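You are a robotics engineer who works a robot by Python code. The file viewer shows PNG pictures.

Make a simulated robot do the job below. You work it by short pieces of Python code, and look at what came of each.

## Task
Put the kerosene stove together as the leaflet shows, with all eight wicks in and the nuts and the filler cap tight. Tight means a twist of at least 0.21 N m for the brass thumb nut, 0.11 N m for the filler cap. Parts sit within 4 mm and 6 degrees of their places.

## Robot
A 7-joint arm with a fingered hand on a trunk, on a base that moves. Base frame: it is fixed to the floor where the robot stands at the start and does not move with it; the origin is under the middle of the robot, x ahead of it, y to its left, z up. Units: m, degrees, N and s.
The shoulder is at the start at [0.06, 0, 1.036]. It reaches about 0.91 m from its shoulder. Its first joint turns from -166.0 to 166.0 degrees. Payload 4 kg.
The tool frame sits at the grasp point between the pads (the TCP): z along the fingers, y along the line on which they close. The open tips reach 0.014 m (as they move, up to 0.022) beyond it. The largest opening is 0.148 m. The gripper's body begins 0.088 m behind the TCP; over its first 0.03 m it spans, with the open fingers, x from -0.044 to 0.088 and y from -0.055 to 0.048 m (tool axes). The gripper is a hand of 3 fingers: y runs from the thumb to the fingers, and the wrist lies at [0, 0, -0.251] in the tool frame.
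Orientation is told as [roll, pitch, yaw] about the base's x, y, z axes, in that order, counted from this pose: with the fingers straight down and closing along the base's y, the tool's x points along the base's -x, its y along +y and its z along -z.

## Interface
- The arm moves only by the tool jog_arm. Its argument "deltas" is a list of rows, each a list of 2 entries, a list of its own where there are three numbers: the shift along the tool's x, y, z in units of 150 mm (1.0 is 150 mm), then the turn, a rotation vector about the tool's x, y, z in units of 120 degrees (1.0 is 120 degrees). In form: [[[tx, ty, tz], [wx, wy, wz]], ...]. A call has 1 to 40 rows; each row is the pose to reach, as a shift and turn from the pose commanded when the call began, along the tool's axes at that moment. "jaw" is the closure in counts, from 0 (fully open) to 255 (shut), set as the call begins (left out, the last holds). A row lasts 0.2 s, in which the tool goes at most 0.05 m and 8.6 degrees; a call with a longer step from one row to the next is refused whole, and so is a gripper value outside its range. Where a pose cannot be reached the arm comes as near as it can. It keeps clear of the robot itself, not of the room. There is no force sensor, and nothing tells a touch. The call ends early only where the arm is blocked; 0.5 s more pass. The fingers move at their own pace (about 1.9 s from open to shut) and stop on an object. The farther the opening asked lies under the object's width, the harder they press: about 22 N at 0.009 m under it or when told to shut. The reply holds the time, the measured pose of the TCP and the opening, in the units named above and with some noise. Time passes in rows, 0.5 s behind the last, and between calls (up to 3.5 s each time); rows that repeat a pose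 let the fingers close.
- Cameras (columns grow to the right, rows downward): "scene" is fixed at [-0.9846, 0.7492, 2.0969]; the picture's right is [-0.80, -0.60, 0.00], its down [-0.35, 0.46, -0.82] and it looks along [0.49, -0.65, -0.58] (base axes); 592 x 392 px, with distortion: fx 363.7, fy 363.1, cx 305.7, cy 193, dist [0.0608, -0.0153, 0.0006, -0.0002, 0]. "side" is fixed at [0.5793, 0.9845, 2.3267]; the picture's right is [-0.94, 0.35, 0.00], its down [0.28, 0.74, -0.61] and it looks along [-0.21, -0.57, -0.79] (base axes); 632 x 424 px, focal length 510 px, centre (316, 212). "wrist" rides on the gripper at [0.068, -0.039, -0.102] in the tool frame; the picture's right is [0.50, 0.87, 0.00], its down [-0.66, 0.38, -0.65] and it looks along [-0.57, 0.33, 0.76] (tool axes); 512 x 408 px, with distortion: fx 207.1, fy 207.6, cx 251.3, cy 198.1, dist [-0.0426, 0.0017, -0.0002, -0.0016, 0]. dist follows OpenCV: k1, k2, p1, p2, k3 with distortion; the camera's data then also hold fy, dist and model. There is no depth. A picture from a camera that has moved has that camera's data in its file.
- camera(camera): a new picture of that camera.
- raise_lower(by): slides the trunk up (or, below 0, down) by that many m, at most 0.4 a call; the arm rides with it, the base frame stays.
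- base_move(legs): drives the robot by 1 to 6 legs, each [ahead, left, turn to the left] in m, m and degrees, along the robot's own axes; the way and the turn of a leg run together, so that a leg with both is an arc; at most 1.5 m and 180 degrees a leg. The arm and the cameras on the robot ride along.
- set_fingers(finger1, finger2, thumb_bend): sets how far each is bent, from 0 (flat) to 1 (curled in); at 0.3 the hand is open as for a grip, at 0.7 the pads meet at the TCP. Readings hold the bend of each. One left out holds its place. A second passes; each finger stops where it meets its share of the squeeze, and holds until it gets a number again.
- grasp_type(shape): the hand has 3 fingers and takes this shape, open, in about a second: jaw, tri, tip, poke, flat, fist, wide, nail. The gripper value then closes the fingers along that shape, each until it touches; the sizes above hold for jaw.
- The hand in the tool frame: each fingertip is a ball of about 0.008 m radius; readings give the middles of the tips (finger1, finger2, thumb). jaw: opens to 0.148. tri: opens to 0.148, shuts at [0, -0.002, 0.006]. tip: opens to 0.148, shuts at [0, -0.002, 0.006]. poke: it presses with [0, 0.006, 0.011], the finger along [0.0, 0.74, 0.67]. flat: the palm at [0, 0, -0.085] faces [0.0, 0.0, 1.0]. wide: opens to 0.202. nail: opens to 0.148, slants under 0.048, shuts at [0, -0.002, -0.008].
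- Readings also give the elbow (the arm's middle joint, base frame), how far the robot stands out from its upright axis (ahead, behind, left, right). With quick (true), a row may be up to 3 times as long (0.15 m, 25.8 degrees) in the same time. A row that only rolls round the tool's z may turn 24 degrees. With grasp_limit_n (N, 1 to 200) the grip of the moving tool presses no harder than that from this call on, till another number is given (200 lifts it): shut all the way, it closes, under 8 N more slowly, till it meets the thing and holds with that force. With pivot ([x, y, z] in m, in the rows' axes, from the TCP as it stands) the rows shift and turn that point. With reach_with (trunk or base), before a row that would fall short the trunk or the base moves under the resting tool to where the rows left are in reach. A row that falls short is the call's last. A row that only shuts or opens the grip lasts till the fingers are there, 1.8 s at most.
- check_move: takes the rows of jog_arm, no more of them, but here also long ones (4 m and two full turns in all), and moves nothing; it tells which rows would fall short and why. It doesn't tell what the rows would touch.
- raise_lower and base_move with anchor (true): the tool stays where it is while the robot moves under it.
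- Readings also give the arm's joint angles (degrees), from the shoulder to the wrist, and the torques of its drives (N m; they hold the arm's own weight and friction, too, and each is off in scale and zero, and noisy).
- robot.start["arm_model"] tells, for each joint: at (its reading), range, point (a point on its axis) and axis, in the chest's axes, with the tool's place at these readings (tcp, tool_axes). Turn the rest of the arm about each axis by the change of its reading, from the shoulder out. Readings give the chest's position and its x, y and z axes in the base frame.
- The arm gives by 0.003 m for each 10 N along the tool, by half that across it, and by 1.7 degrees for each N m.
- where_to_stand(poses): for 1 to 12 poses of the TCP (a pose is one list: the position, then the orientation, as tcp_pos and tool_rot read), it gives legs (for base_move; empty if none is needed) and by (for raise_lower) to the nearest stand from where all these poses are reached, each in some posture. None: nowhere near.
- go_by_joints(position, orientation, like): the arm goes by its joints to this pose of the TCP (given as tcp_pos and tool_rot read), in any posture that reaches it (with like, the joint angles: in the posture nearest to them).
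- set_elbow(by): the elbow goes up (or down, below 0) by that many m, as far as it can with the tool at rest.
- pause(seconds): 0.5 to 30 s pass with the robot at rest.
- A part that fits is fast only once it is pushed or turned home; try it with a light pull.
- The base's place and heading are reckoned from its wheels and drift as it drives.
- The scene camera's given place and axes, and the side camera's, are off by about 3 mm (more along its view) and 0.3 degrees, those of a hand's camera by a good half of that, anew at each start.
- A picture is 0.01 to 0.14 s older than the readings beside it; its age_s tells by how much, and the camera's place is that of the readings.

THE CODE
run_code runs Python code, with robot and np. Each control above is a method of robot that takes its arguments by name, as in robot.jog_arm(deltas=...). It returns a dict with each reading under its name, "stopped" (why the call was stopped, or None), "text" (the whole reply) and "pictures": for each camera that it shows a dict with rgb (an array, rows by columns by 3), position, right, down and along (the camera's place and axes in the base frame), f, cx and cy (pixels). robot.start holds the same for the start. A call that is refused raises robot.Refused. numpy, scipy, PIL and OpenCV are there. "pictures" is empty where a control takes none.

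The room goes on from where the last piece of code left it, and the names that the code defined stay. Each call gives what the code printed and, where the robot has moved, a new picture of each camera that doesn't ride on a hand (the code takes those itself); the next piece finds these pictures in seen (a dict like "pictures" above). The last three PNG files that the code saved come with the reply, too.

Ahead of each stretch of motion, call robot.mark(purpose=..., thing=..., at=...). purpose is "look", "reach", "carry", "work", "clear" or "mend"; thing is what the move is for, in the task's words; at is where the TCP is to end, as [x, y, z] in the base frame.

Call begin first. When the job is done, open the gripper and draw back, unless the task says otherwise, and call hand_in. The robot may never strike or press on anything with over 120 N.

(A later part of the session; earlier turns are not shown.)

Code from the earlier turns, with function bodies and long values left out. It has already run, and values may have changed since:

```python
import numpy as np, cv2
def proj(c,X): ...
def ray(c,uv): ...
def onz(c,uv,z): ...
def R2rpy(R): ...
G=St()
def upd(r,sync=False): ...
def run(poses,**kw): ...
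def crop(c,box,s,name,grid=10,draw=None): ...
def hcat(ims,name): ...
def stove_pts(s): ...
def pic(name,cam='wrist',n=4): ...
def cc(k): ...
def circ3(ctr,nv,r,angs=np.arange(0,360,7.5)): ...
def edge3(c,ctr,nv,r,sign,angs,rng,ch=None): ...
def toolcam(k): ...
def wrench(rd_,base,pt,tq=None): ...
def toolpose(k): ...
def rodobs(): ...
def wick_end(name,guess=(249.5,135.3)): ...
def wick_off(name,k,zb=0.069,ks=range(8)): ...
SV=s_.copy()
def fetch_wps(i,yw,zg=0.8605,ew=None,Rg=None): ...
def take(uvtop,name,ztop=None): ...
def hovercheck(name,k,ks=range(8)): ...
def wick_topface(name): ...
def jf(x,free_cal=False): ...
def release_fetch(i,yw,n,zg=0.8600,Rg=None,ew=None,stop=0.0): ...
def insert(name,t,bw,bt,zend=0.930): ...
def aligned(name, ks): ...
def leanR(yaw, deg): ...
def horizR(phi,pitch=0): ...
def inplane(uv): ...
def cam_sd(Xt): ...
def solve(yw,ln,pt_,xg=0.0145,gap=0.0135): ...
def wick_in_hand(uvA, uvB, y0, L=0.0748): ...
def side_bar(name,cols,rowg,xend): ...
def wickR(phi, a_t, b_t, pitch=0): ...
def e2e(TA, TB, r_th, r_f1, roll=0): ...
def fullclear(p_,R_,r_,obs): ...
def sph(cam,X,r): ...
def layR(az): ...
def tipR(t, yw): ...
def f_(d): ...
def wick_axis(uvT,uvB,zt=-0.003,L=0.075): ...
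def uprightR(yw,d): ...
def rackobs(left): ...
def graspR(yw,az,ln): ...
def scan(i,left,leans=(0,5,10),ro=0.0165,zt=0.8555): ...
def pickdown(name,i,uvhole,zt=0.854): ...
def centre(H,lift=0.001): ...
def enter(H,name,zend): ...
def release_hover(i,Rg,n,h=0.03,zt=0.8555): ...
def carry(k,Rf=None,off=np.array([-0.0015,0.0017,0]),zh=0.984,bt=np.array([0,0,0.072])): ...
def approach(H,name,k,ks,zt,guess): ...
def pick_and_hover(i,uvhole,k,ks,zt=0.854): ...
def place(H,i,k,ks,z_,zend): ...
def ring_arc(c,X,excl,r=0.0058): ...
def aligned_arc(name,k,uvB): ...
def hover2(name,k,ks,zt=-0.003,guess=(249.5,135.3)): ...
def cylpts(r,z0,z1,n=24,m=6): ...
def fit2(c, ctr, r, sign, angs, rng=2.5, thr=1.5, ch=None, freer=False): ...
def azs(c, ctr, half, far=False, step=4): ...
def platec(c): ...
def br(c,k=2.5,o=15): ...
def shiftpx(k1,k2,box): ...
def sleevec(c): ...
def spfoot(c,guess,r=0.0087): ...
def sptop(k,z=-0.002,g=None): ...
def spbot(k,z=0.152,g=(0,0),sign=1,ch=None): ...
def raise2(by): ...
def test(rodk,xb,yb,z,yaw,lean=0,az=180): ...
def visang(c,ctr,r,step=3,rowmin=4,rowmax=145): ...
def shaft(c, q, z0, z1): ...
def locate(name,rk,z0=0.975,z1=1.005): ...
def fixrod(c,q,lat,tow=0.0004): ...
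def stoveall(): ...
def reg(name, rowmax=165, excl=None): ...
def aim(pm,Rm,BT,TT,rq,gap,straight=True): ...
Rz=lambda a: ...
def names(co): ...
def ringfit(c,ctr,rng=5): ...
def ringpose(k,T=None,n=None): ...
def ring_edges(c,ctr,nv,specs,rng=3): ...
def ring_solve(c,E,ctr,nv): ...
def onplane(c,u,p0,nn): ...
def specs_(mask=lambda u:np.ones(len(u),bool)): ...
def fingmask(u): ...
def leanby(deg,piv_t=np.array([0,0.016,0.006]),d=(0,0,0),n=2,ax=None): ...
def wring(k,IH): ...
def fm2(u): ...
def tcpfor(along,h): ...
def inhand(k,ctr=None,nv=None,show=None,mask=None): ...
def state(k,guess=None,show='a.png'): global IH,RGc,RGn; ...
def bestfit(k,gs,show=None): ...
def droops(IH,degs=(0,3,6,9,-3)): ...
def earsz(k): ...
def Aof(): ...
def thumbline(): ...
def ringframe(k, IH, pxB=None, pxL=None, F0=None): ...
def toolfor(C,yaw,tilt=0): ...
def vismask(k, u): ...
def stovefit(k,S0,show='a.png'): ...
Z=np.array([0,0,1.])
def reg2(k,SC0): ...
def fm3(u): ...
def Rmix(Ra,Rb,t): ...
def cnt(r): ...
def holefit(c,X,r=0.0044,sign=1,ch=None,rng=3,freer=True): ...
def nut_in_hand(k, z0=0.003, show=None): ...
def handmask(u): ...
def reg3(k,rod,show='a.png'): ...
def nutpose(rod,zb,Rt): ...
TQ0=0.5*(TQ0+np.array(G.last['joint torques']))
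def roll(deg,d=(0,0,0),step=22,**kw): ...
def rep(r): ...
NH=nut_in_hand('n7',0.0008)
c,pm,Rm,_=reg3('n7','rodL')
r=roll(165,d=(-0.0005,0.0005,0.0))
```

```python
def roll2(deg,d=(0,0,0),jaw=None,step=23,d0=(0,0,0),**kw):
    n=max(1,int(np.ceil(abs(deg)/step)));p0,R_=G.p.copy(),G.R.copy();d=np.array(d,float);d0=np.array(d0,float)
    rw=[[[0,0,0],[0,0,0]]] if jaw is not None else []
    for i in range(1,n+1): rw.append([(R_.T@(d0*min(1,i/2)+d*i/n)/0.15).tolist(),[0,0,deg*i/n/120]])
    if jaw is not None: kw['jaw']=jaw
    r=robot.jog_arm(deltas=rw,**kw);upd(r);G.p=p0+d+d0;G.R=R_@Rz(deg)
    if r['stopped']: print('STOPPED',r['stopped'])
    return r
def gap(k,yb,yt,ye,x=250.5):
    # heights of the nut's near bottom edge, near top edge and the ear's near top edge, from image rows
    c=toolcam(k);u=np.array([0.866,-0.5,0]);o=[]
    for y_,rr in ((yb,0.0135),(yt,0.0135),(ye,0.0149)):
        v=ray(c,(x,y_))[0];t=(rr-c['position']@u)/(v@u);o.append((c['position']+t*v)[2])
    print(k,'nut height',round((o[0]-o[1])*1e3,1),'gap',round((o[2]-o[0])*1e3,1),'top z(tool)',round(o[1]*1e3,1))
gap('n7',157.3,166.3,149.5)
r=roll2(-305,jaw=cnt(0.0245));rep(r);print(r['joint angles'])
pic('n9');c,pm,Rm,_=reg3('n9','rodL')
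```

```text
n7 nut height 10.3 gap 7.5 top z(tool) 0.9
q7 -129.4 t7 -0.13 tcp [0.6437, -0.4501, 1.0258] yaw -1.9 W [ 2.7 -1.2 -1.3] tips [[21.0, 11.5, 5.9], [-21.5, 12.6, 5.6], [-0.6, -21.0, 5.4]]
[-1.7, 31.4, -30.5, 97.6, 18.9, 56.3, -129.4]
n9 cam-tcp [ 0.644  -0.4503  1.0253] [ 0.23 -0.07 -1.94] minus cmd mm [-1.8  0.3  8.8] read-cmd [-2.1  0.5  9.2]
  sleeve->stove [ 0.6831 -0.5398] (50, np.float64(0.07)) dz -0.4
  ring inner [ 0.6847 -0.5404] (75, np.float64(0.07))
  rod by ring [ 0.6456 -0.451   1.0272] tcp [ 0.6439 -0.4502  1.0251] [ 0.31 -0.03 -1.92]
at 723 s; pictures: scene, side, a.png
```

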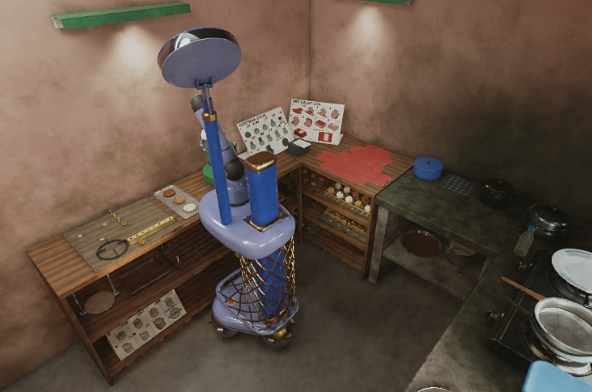

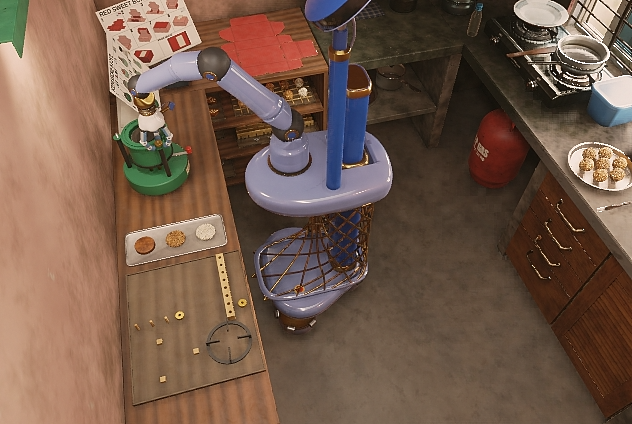

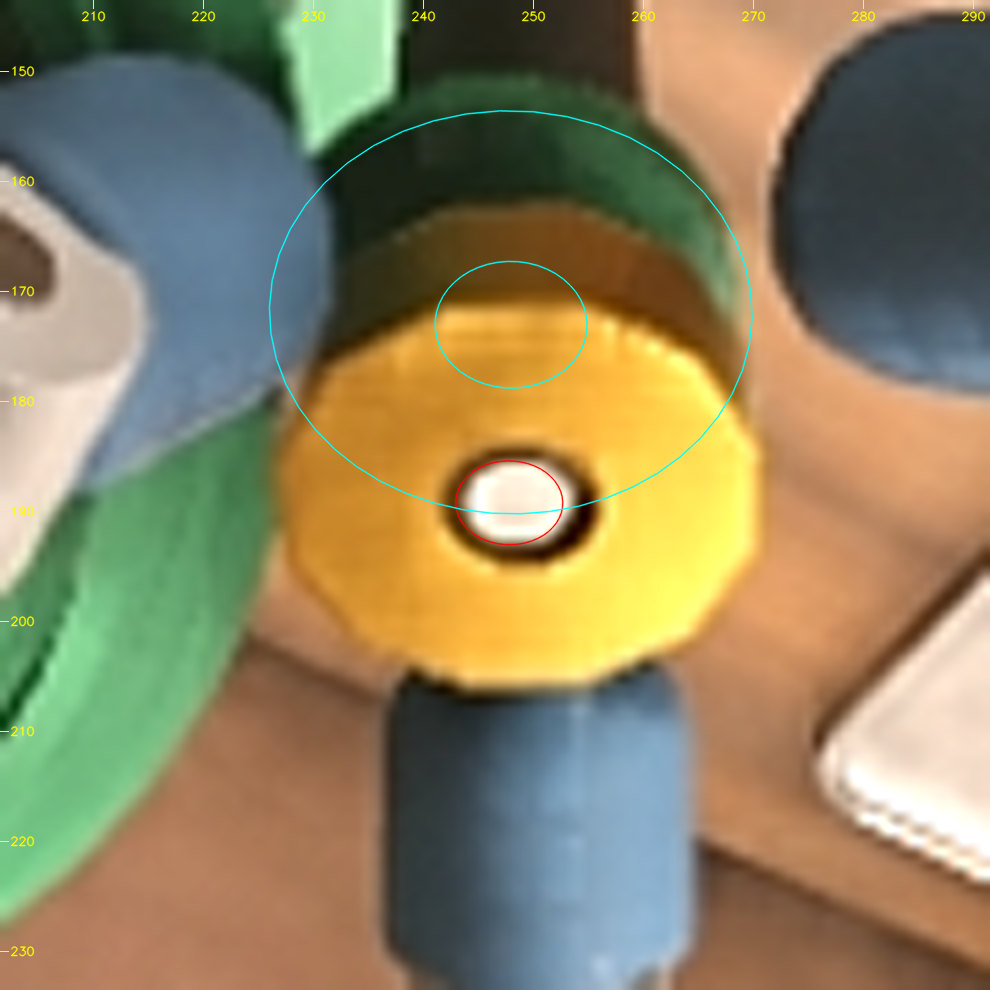

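```python
def rodtop(k,px,z=1.0272):
    c=cc(k);X=onz(c,px,z);s=fit2(c,X,0.0031,0,np.arange(0,360,12.),rng=1.5,thr=4,freer=True);pm,Rm=toolpose(k)
    print(k,'rod top',s[0],'r',round(s[1],5),'px',proj(c,s[0])[0].round(1),'tcp',pm,'rod-tcp',((s[0]-pm)*1e3).round(1));return s[0]-pm
dv=rodtop('n9',(248.7,189.3))
r=run([(G.p+[0.5*dv[0],0.5*dv[1],0.0035],G.R)]);
r=roll2(310,d=(0,0,-0.001),jaw=250);rep(r)
pic('n10')
hcat([crop(br(toolcam(k),1.4,5),(220,140,285,210),9,None,grid=10) for k in ('n8','n9','n10')],'a.png')
```

```text
n9 rod top [ 0.6456 -0.4503  1.0272] r 0.00296 px [248.7 189.3] tcp [ 0.6439 -0.4502  1.0256] rod-tcp [ 1.8 -0.1  1.6]
q7 149.2 t7 -0.03 tcp [0.6439, -0.4507, 1.0273] yaw 48.0 W [-0.  -0.4  6.3] tips [[15.5, 9.1, 5.7], [-16.6, 10.1, 4.6], [-0.4, -18.3, 5.1]]
n10 cam-tcp [ 0.6445 -0.4497  1.0268] [-0.17 -0.31 48.  ] minus cmd mm [-2.2  0.9  7.7] read-cmd [-2.8 -0.   8.2]
at 727 s; pictures: scene, side, a.png
```

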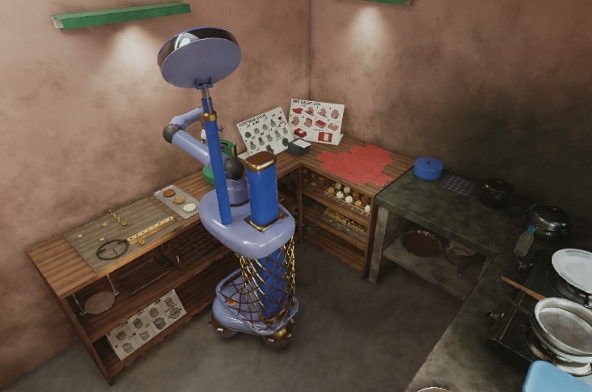

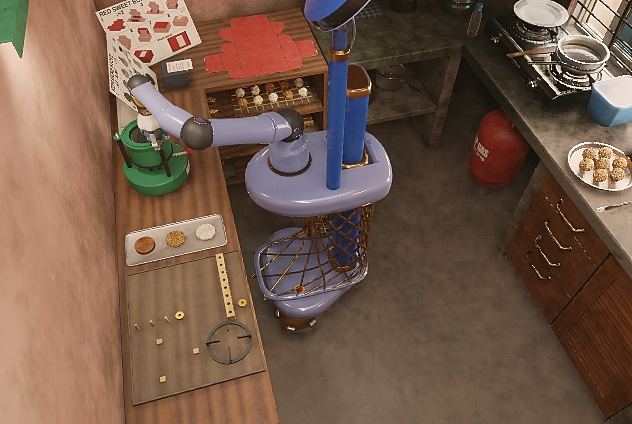

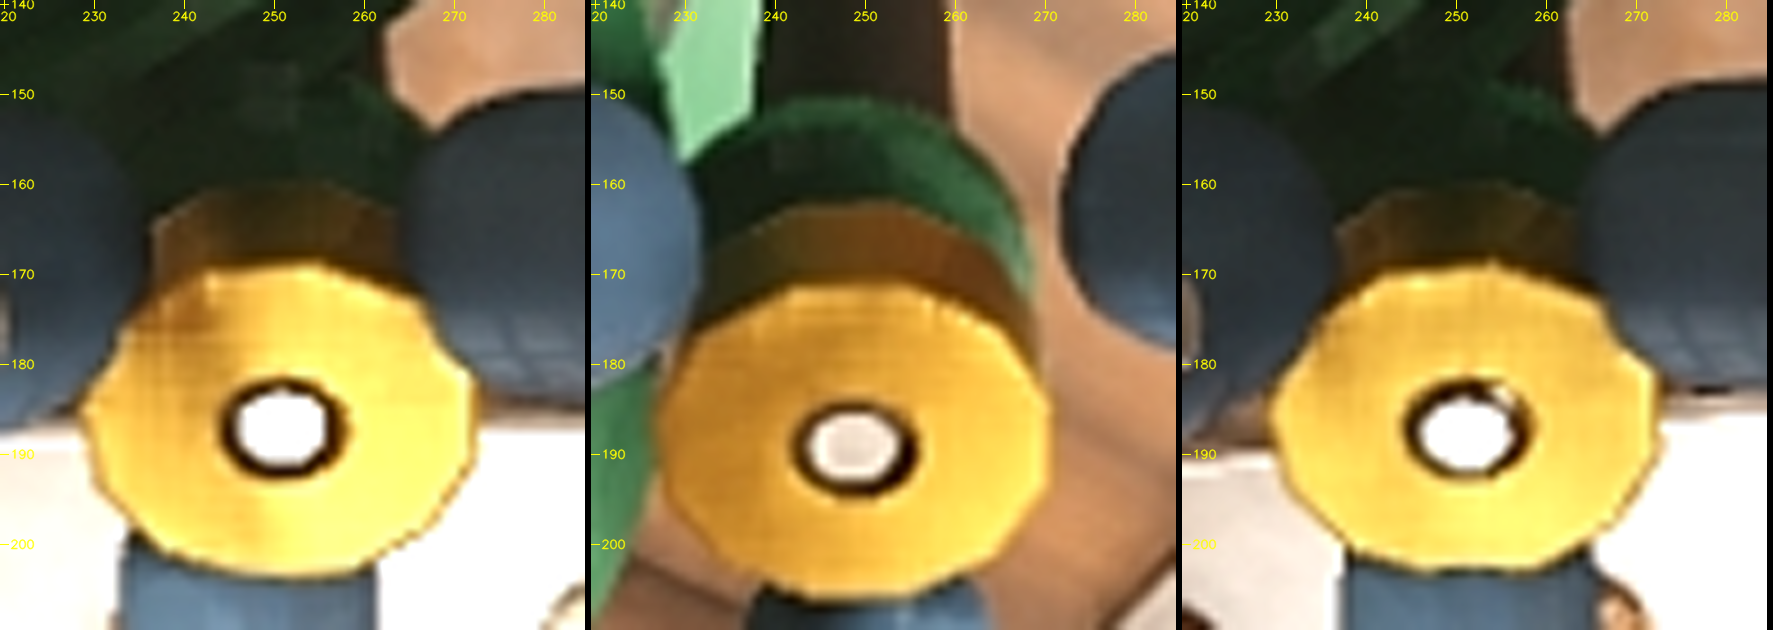

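```python
for i in range(2):
    r=roll2(-342 if i==0 else -350,d0=(0,0,0.001),jaw=cnt(0.025));rep(r)
    r=roll2(350,d=(0,0,-0.001),jaw=250);rep(r)
    pic('n%d'%(11+i))
hcat([crop(br(toolcam(k),1.4,5),(220,140,285,210),9,None,grid=10) for k in ('n10','n11','n12')],'a.png')
```

```text
q7 -157.7 t7 -0.08 tcp [0.6451, -0.4503, 1.0276] yaw 29.8 W [0.2 0.2 0.4] tips [[21.9, 11.4, 6.5], [-22.6, 12.1, 6.0], [-0.5, -24.6, 6.0]]
q7 156.7 t7 0.04 tcp [0.6442, -0.4502, 1.029] yaw 39.9 W [ 3.9 -1.4  2.6] tips [[8.7, 1.8, 5.5], [-0.6, 8.5, 3.2], [0.0, -6.9, 3.0]]
n11 cam-tcp [ 0.6432 -0.4509  1.027 ] [-0.11 -0.26 39.97] minus cmd mm [-3.5 -0.3  8. ] read-cmd [-2.5  0.5  9.9]
q7 -158.3 t7 -0.01 tcp [0.6457, -0.4509, 1.0278] yaw 30.2 W [1.4 2.7 0.6] tips [[25.4, 9.9, 6.9], [-20.2, 12.5, 5.7], [0.0, -22.9, 5.6]]
q7 157.0 t7 -0.03 tcp [0.6459, -0.4513, 1.029] yaw 39.9 W [-1.7  0.3  0.3] tips [[9.1, 3.7, 6.6], [-13.7, 1.3, 7.7], [0.8, -10.0, 5.9]]
n12 cam-tcp [ 0.6451 -0.4512  1.0306] [-0.17 -0.22 39.86] minus cmd mm [-1.6 -0.6 11.6] read-cmd [-0.8 -0.6  9.9]
at 750 s; pictures: scene, side, a.png
```

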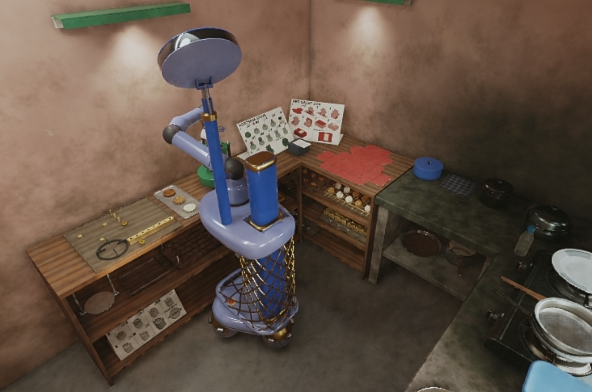

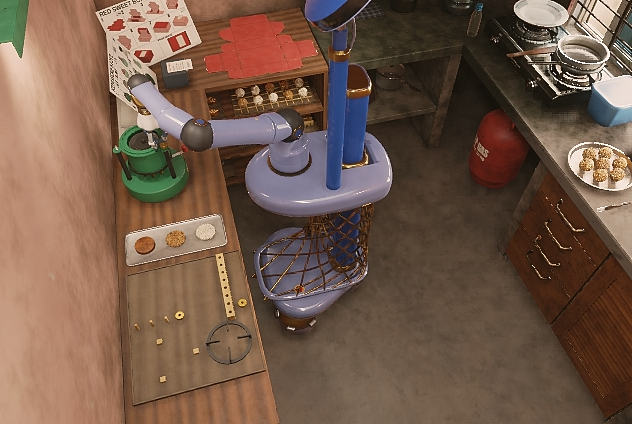

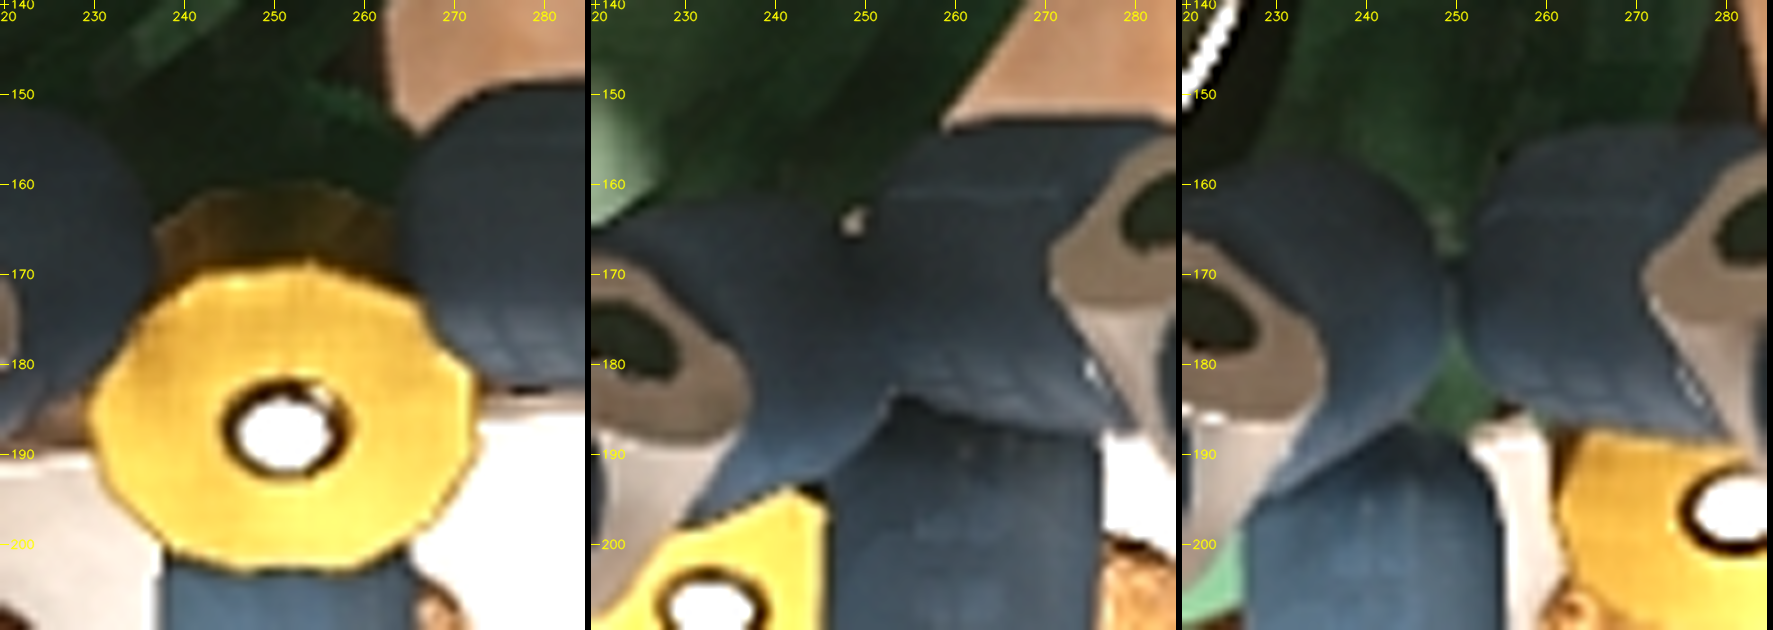

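```python
pic('n13')
hcat([crop(br(cc(k),1.3,5),(0,0,512,340),1.9,None,grid=20) for k in ('n10','n11')],'a.png')
crop(br(cc('n13'),1.3,5),(0,0,512,340),2.5,'b.png',grid=20)
s=pic('s13','side');hcat([crop(G.pics['s7'],(100,90,220,220),7,None,grid=20),crop(s,(100,90,220,220),7,None,grid=20)],'c.png')
```

```text
n13 cam-tcp [ 0.6451 -0.4512  1.0306] [-0.17 -0.22 39.86] minus cmd mm [-1.6 -0.6 11.6] read-cmd [-0.8 -0.6  9.9]
at 750 s; pictures: a.png, b.png, c.png
```

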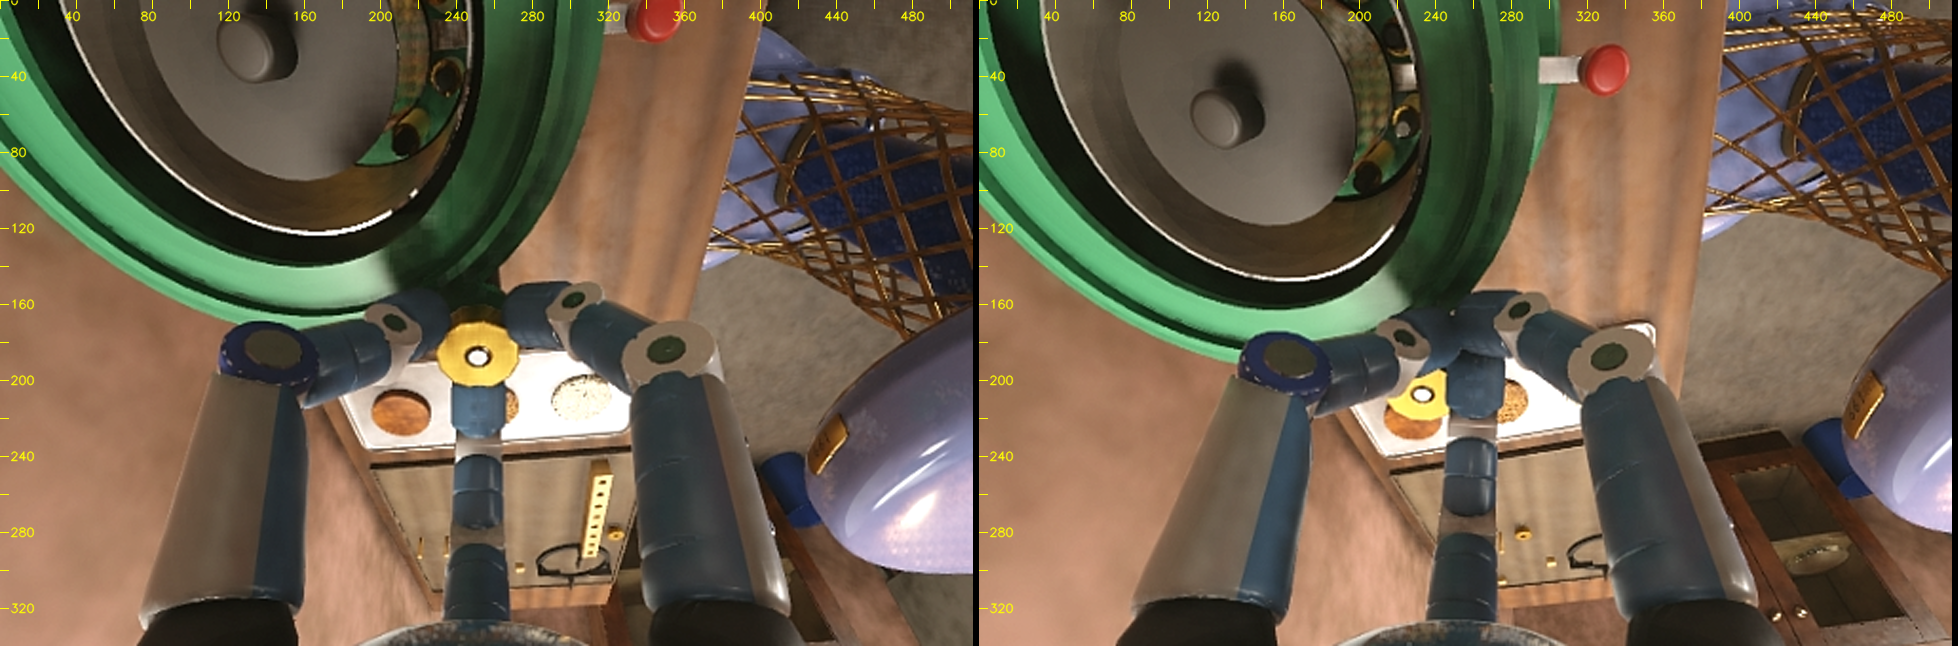

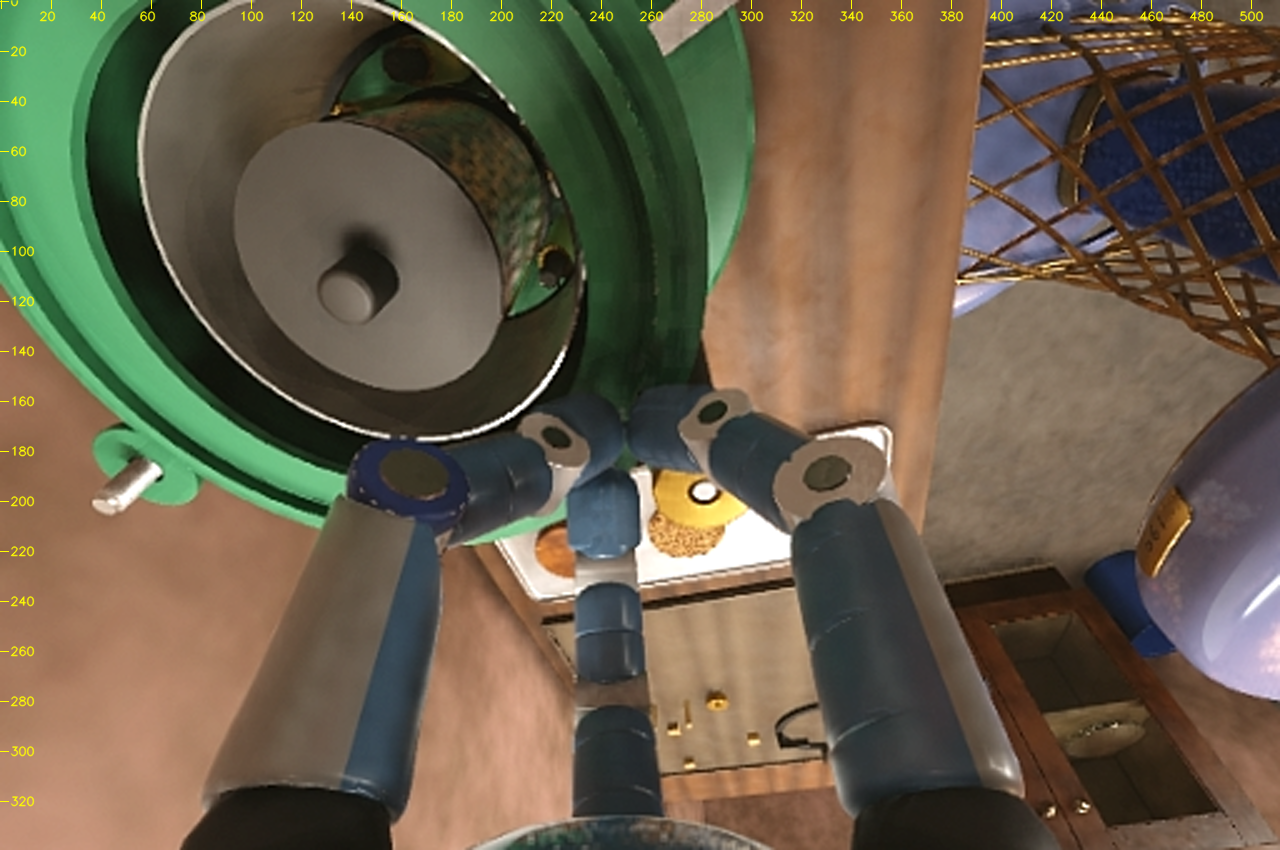

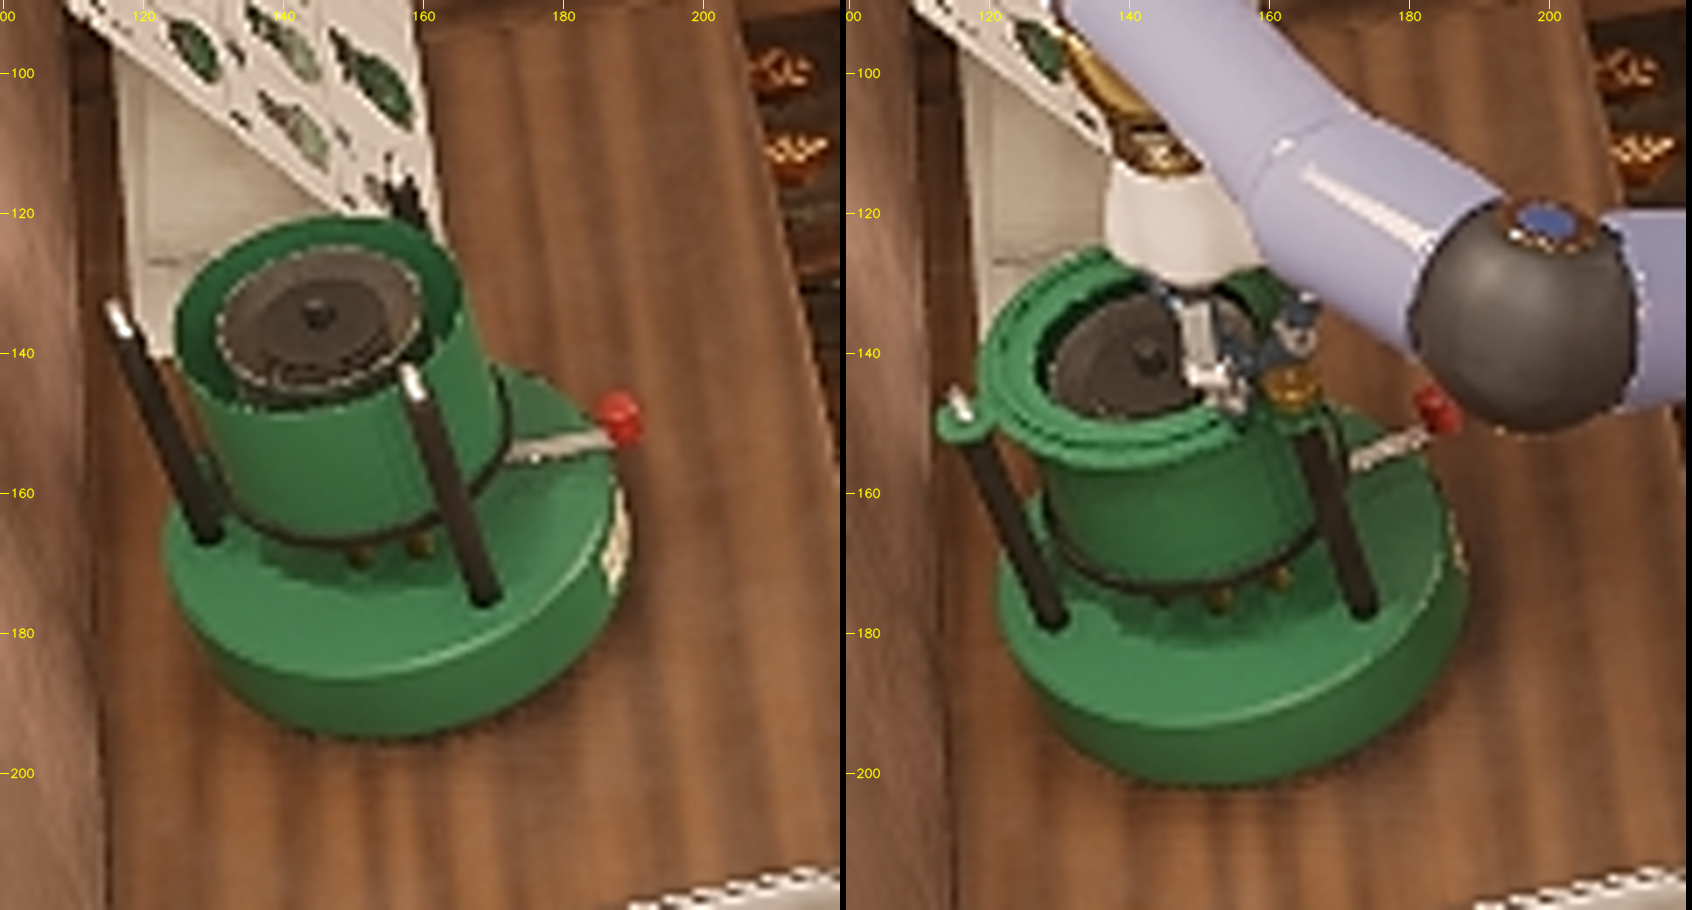

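```python
c=cc('n13');pm,Rm=toolpose('n13')
RLn=onz(c,(281,196.5),1.0272);RBn=onz(c,(42,200),1.0272);Kn=onz(c,(136.5,117),1.0065);print(RLn,RBn,Kn,np.linalg.norm(RLn-RBn))
A_=np.arange(0,360,2.);S0=np.r_[Kn[:2],0.9962];u=proj(c,circ3(S0,Z,0.0527,A_));v=(u[:,1]>3)&(u[:,1]<168)
s_=fit2(c,S0,0.0527,'ridge',A_[v],rng=5,thr=8,freer=True);print(s_[:4])
print('yaw',np.degrees(np.arctan2(*(RBn-s_[0])[1::-1])),np.degrees(np.arctan2(*(RLn-s_[0])[1::-1]))-120)
hcat([crop(br(toolcam('n11'),1.2,5),(210,185,260,235),12,None,grid=10),crop(br(toolcam('n13'),1.2,5),(255,172,305,222),12,None,grid=10)],'a.png')
print(G.last['joint angles'])
```

```text
[ 0.6301 -0.4339  1.0272] [ 0.7886 -0.4881  1.0272] [ 0.6984 -0.5074  1.0065] 0.1674979817149217
(array([ 0.6941, -0.5089,  0.9962]), np.float64(0.052860326089443244), 128, np.float64(0.08))
yaw 12.397281294015487 10.513302372218817
[-28.7, 66.9, -88.9, 97.2, 67.4, 86.2, 157.0]
at 750 s; pictures: a.png
```

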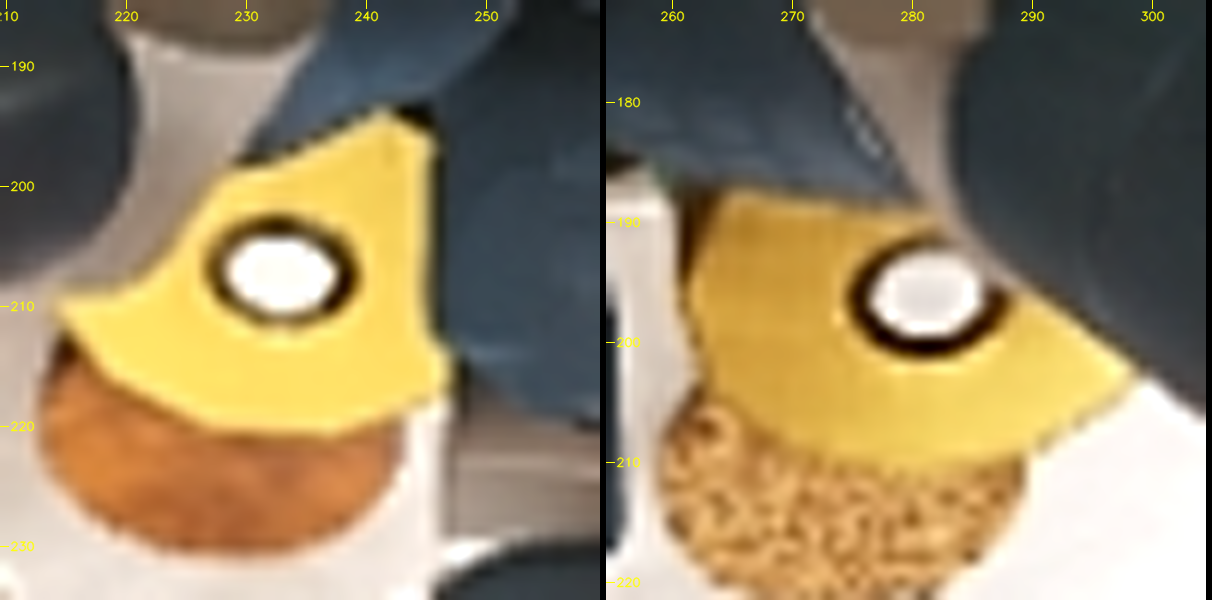

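```python
SV[:3]=[0.6945,-0.508,11.5];P3=stove_pts(SV);print(P3['rodL'],P3['rodB'],P3['rodR'])
RL=np.array([0.6299,-0.4345,1.0272])
robot.mark(purpose='mend',thing='brass thumb nut',at=[0.630,-0.4345,1.029])
away=(pm-RL);away[2]=0;away/=np.linalg.norm(away)
r=run([(G.p+0.002*away+[0,0,0.006],G.R),(G.p+0.002*away+[0,0,0.02],G.R)]);rep(r)
d=np.r_[(RL-pm)[:2]-0.002*away[:2],0]
r=roll2(-320,d=d,jaw=cnt(0.026));rep(r);print(r['joint angles'])
pic('n14');c,pm,Rm,RL2=reg3('n14','rodL')
```

```text
[ 0.6298 -0.4349  1.0272] [ 0.7901 -0.4885  1.0272] [ 0.6635 -0.6006  1.0272]
q7 157.9 t7 -0.05 tcp [0.6456, -0.4523, 1.0461] yaw 40.0 W [-1.3 -0.5  4.2] tips [[8.1, 5.8, 5.8], [-8.6, 6.0, 6.1], [0.8, -10.0, 5.9]]
q7 -128.7 t7 -0.04 tcp [0.6303, -0.4339, 1.0461] yaw 0.0 W [ 0.4  0.6 -0.1] tips [[22.3, 12.3, 6.2], [-23.3, 12.7, 6.1], [0.0, -25.9, 5.3]]
[-4.8, 26.6, -31.8, 100.7, 16.4, 57.5, -128.7]
n14 cam-tcp [ 0.6308 -0.434   1.0454] [0.17 0.05 0.01] minus cmd mm [-0.3 -0.1  6.4] read-cmd [-0.8  0.   7. ]
  ring inner [ 0.6959 -0.5049] (71, np.float64(0.17))
  ear [ 0.6281 -0.4347] (14, np.float64(0.03))
  rod by ring [ 0.6312 -0.4318  1.0272] tcp [ 0.6305 -0.4339  1.0458] [0.18 0.08 0.01]
at 755 s; pictures: scene, side, a.png
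```

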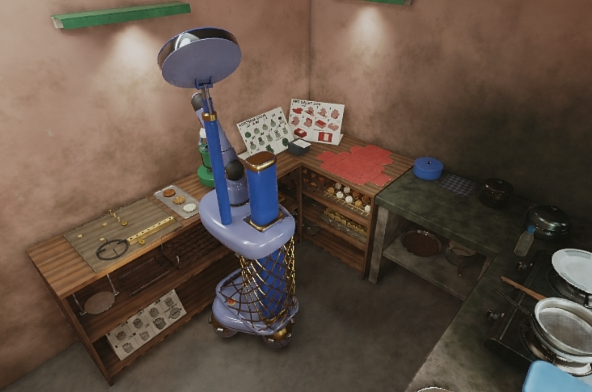

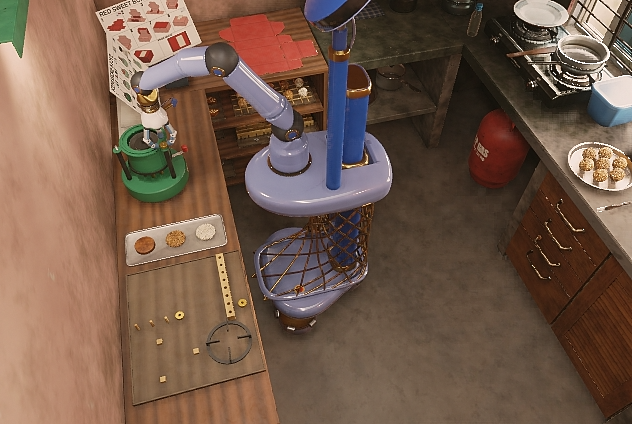

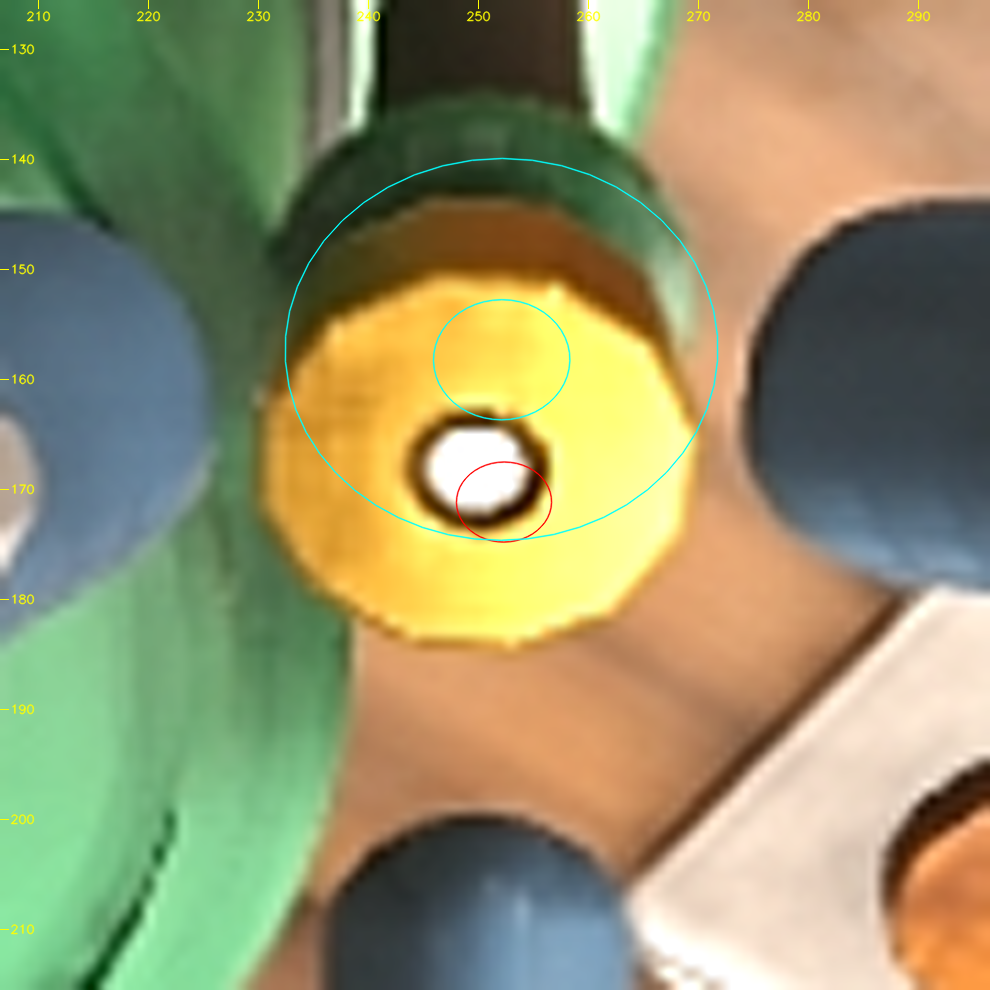

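```python
dv=rodtop('n14',(249.9,168.2));pm,Rm=toolpose('n14');RL=pm+dv
robot.mark(purpose='work',thing='brass thumb nut',at=[0.630,-0.4345,1.029])
dz=1.0290-pm[2]-0.002
r=run([(G.p+[dv[0],dv[1],dz*0.6],G.R),(G.p+[dv[0],dv[1],dz],G.R)]);rep(r)
pic('n15');c=cc('n15');dv=rodtop('n15',proj(c,RL)[0])
if np.linalg.norm(dv[:2])<0.0025:
    r=roll2(315,d=(0,0,-0.001),jaw=250,step=18);rep(r);print(r['clock'])
    pic('n16')
    hcat([crop(br(toolcam(k),1.4,5),(215,140,285,215),9,None,grid=10) for k in ('n15','n16')],'a.png')
```

```text
n14 rod top [ 0.63   -0.4345  1.0272] r 0.00303 px [249.8 168.2] tcp [ 0.6305 -0.4339  1.0458] rod-tcp [ -0.6  -0.6 -18.6]
q7 -130.3 t7 -0.07 tcp [0.6285, -0.4348, 1.0284] yaw 0.0 W [ 0.5  0.3 -0.9] tips [[22.3, 12.3, 6.2], [-23.3, 12.7, 6.1], [0.0, -25.9, 5.3]]
n15 cam-tcp [ 0.6288 -0.4331  1.0282] [ 0.06  0.28 -0.03] minus cmd mm [-1.7  1.4  7.9] read-cmd [-2.  -0.3  8.1]
n15 rod top [ 0.6287 -0.4354  1.0272] r 0.003 px [248.1 183.8] tcp [ 0.6287 -0.434   1.0283] rod-tcp [ 0.1 -1.5 -1.1]
q7 150.5 t7 -0.06 tcp [0.6302, -0.4349, 1.0267] yaw 45.2 W [-0.9  0.   6. ] tips [[16.6, 9.4, 5.1], [-15.0, 8.4, 5.1], [0.0, -18.7, 5.5]]
761.1
n16 cam-tcp [ 0.6296 -0.4342  1.0265] [-0.17 -0.11 45.03] minus cmd mm [-0.9  0.3  7.2] read-cmd [-0.3 -0.4  7.4]
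at 761 s; pictures: scene, side, a.png
```

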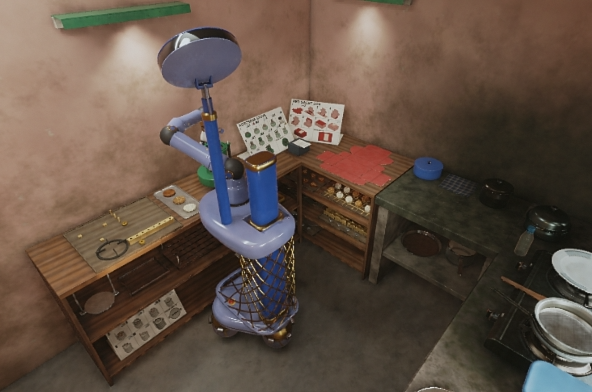

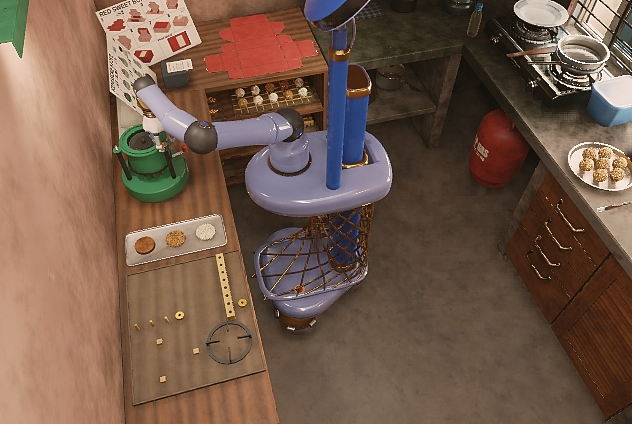

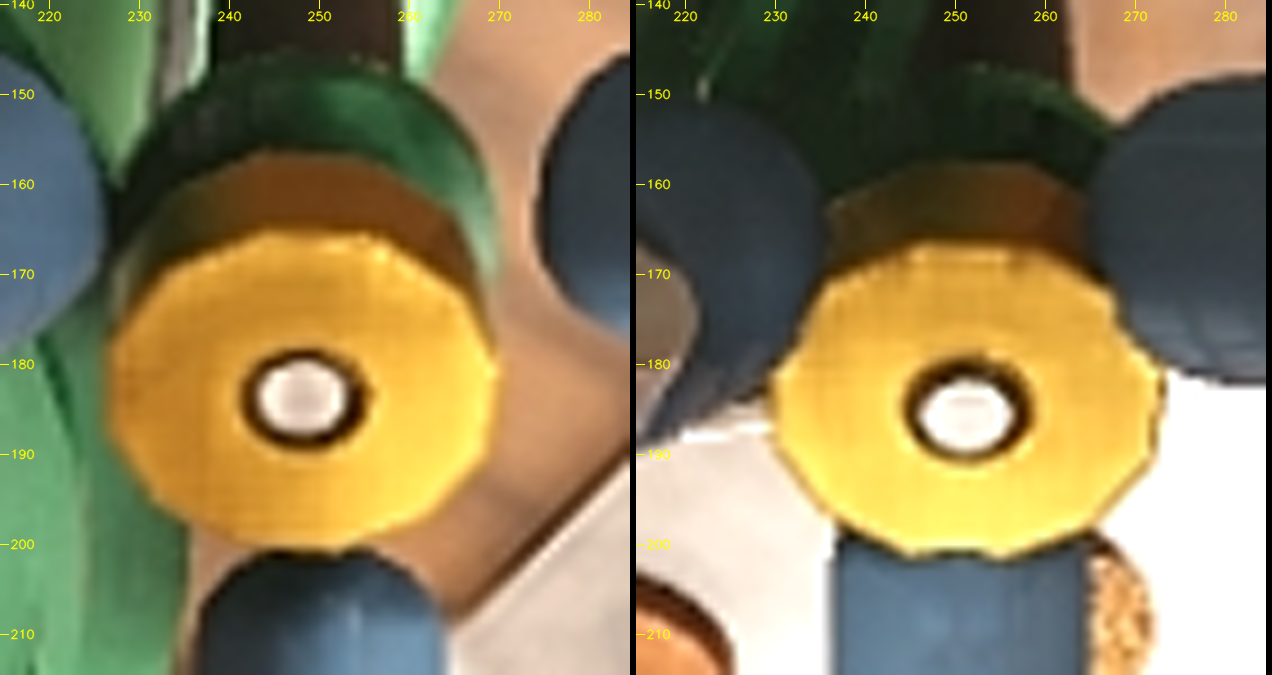

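```python
def windback(deg,lift=0.012,d=(0,0,0),step=23.5,ropen=0.026):
    n=int(np.ceil(abs(deg)/step));p0,R_=G.p.copy(),G.R.copy();d=np.array(d,float);up=np.array([0,0,lift])
    sh=lambda v:(R_.T@v/0.15).tolist()
    rw=[[[0,0,0],[0,0,0]],[sh(up*0.75),[0,0,0]]]
    for i in range(1,n+1): rw.append([sh(up+d*i/n*[1,1,0]),[0,0,deg*i/n/120]])
    rw.append([sh(d),[0,0,deg/120]])
    r=robot.jog_arm(deltas=rw,jaw=cnt(ropen));upd(r);G.p=p0+d;G.R=R_@Rz(deg)
    if r['stopped']: print('STOPPED',r['stopped'])
    return r
def findrod(k,X):
    c=cc(k);X=np.array(X,float);best=None
    for dx in (0,-1.5e-3,1.5e-3):
        for dy in (0,-1.5e-3,1.5e-3):
            try: s=fit2(c,X+[dx,dy,0],0.003,0,np.arange(0,360,12.),rng=1.5,thr=4)
            except Exception: continue
            u,g=edge3(c,s[0],Z,0.003,0,np.arange(0,360,12.),0.4);sc=np.mean(np.sqrt(g))
            if best is None or sc>best[0]: best=(sc,s)
    s=best[1];pm,Rm=toolpose(k)
    # nut's top: its near edge and far edge along the image column through the rod
    print(k,'rod',s[0][:2],'res',s[3],'score',round(best[0],1),'px',proj(c,s[0])[0].round(1),'tcp z',pm[2].round(4),'rod-tcp',((s[0]-pm)[:2]*1e3).round(1));return s[0],pm
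def nutz(k,rod,z0):
    # height of the nut's top from its outline, the nut being centred on the rod
    c=cc(k);pm,Rm=toolpose(k);ca=np.degrees(np.arctan2(*(c['position']-rod)[1::-1]));A_=ca+np.r_[np.arange(-28,29,4.),np.arange(92,125,4.),np.arange(-124,-91,4.)];best=None
    for z in np.arange(z0-0.003,z0+0.003,0.0001):
        u,g=edge3(c,np.r_[rod[:2],z],Z,0.01355,0,A_,0.3,[1,1,0]);sc=np.mean(np.sqrt(g))
        if best is None or sc>best[0]: best=(sc,z)
    return round(best[1],4)
print([nutz(k,findrod(k,RL)[0],1.027) for k in ('n15','n16')])
NZ=1.0265;ns=17
def stroke(zt,back=-315,fwd=315,step=20):
    global RL,NZ,ns
    X,pm=findrod('n%d'%(ns-1),RL)
    r=windback(back,d=(0,0,zt-pm[2]-0.0007));rep(r);k='n%d'%ns;ns+=1;pic(k);X,pm=findrod(k,RL);dv=X-pm;NZ=nutz(k,X,NZ);print('nut top',NZ)
    if np.linalg.norm(dv[:2])>0.003: print('off centre');return False
    RL=X
    r=roll2(fwd,d0=(0.5*dv[0],0.5*dv[1],0),d=(0,0,-0.001*fwd/360),jaw=250,step=step);rep(r);k2='n%d'%ns;ns+=1;pic(k2)
    hcat([crop(br(toolcam(q),1.4,5),(215,140,285,215),9,None,grid=10) for q in (k,k2)],'s%d.png'%ns)
    rr=np.linalg.norm(np.array(r['fingertips'])[:,:2],axis=1)
    return rr.min()>0.0155 and r['joint torques'][6]<0.08 and r['joint torques'][6]>-0.16
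for i in range(2):
    ok=stroke(1.0278)
    if not ok: break
```

```text
n15 rod [ 0.6287 -0.4354] res 0.07 score 10.6 px [248.1 183.8] tcp z 1.0283 rod-tcp [ 0.1 -1.5]
n16 rod [ 0.6292 -0.4348] res 0.06 score 11.3 px [251.2 185.8] tcp z 1.0266 rod-tcp [-0.7 -0.2]
[np.float64(1.0274), np.float64(1.0269)]
n16 rod [ 0.6292 -0.4348] res 0.06 score 11.3 px [251.2 185.8] tcp z 1.0266 rod-tcp [-0.7 -0.2]
Traceback (most recent call last):
  File "code342", line 41, in <module>
    ok=stroke(1.0278)
  File "code342", line 33, in stroke
    r=windback(back,d=(0,0,zt-pm[2]-0.0007));rep(r);k='n%d'%ns;ns+=1;pic(k);X,pm=findrod(k,RL);dv=X-pm;NZ=nutz(k,X,NZ);print('nut top',NZ)
  File "code342", line 7, in windback
    r=robot.jog_arm(deltas=rw,jaw=cnt(ropen));upd(r);G.p=p0+d;G.R=R_@Rz(deg)
Refused: row 3 steps farther than a row can; nothing moved
at 761 s; pictures: scene, side
```

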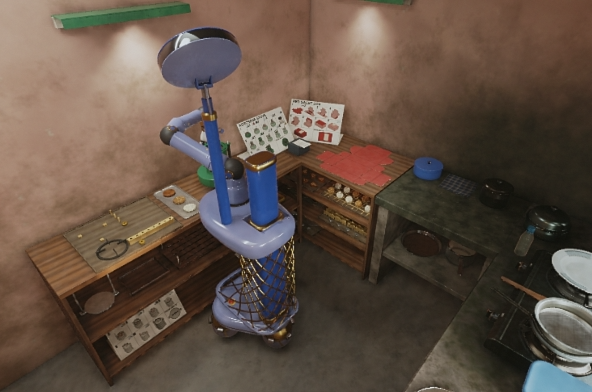

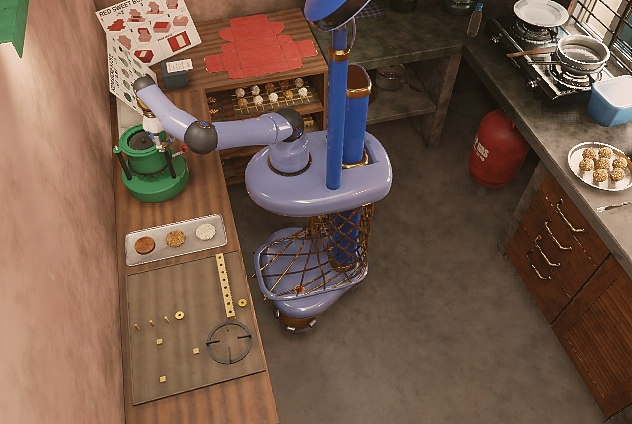

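```python
print(G.last['text'][:2500])
print(G.p,R2rpy(G.R),ns,NZ,RL)
```

```text
clock: 761.1
tcp_pos: [0.6302, -0.4349, 1.0267]
tool_rot: [-0.1, -0.2, 45.2]
width: 0.0237
shape: wide
bend: [0.64, 0.65, 0.64]
fingertips: [[0.0166, 0.0094, 0.0051], [-0.015, 0.0084, 0.0051], [0.0, -0.0187, 0.0055]]
joint angles: [-32.6, 66.2, -89.8, 102.6, 67.0, 84.7, 150.5]
joint torques: [-0.45, -9.34, -5.88, -2.44, 0.27, 0.13, -0.06]
elbow: [0.5102, -0.1324, 1.2942]
joints allow a turn about the tool's z of: [20.0, -360.0]
trunk travel left (down, up): [-0.592, -0.002]
robot x, y, heading: [0.1588, -0.2341, -5.2]
stands out: [0.543, 0.335, 0.319, 0.311]
chest position: [0.1586, -0.2336, 1.157]
chest axes: [[0.9953, -0.0965, -0.0002], [0.0965, 0.9953, 0.0001], [0.0002, -0.0001, 1.0]]
[ 0.6305 -0.4345  1.0193] [ 0.3913  0.5784 45.431 ] 17 1.0265 [ 0.63   -0.4345  1.0272]
at 761 s; pictures: none, as the robot has not moved
```

```python
def windback(deg,lift=0.012,d=(0,0,0),step=23.0,ropen=0.026):
    n=int(np.ceil(abs(deg)/step));p0,R_=G.p.copy(),G.R.copy();d=np.array(d,float);up=np.array([0,0,lift])
    sh=lambda v:(R_.T@v/0.15).tolist()
    rw=[[[0,0,0],[0,0,0]],[sh(up),[0,0,0]]]
    for i in range(1,n+1): rw.append([sh(up+d*i/n*[1,1,0]),[0,0,deg*i/n/120]])
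    rw.append([sh(d),[0,0,deg/120]])
    r=robot.jog_arm(deltas=rw,jaw=cnt(ropen));upd(r);G.p=p0+d;G.R=R_@Rz(deg)
    if r['stopped']: print('STOPPED',r['stopped'])
    return r
robot.mark(purpose='work',thing='brass thumb nut',at=[0.6298,-0.4346,1.027])
print(stroke(zt=1.0278))
```

```text
n16 rod [ 0.6292 -0.4348] res 0.06 score 11.3 px [251.2 185.8] tcp z 1.0266 rod-tcp [-0.7 -0.2]
q7 -130.1 t7 -0.08 tcp [0.6294, -0.433, 1.0273] yaw 0.2 W [ 0.9  0.3 -1.2] tips [[21.4, 11.9, 5.9], [-22.5, 12.9, 6.0], [-0.1, -25.5, 4.8]]
n17 cam-tcp [ 0.6295 -0.4337  1.0279] [ 0.31 -0.04  0.12] minus cmd mm [-1.   0.8  8.1] read-cmd [-1.1  1.5  7.5]
n17 rod [ 0.63   -0.4346] res 0.06 score 10.3 px [248.  185.2] tcp z 1.0276 rod-tcp [ 0.6 -1.3]
nut top 1.0263
q7 151.0 t7 -0.04 tcp [0.6305, -0.4347, 1.026] yaw 44.9 W [ 1.9 -0.7  6.3] tips [[17.1, 8.9, 6.3], [-14.7, 10.1, 4.9], [0.4, -18.2, 5.5]]
n18 cam-tcp [ 0.6301 -0.4339  1.0258] [-0.15  0.01 44.92] minus cmd mm [-0.7  1.2  6.9] read-cmd [-0.3  0.4  7.1]
True
at 770 s; pictures: scene, side, s19.png
```

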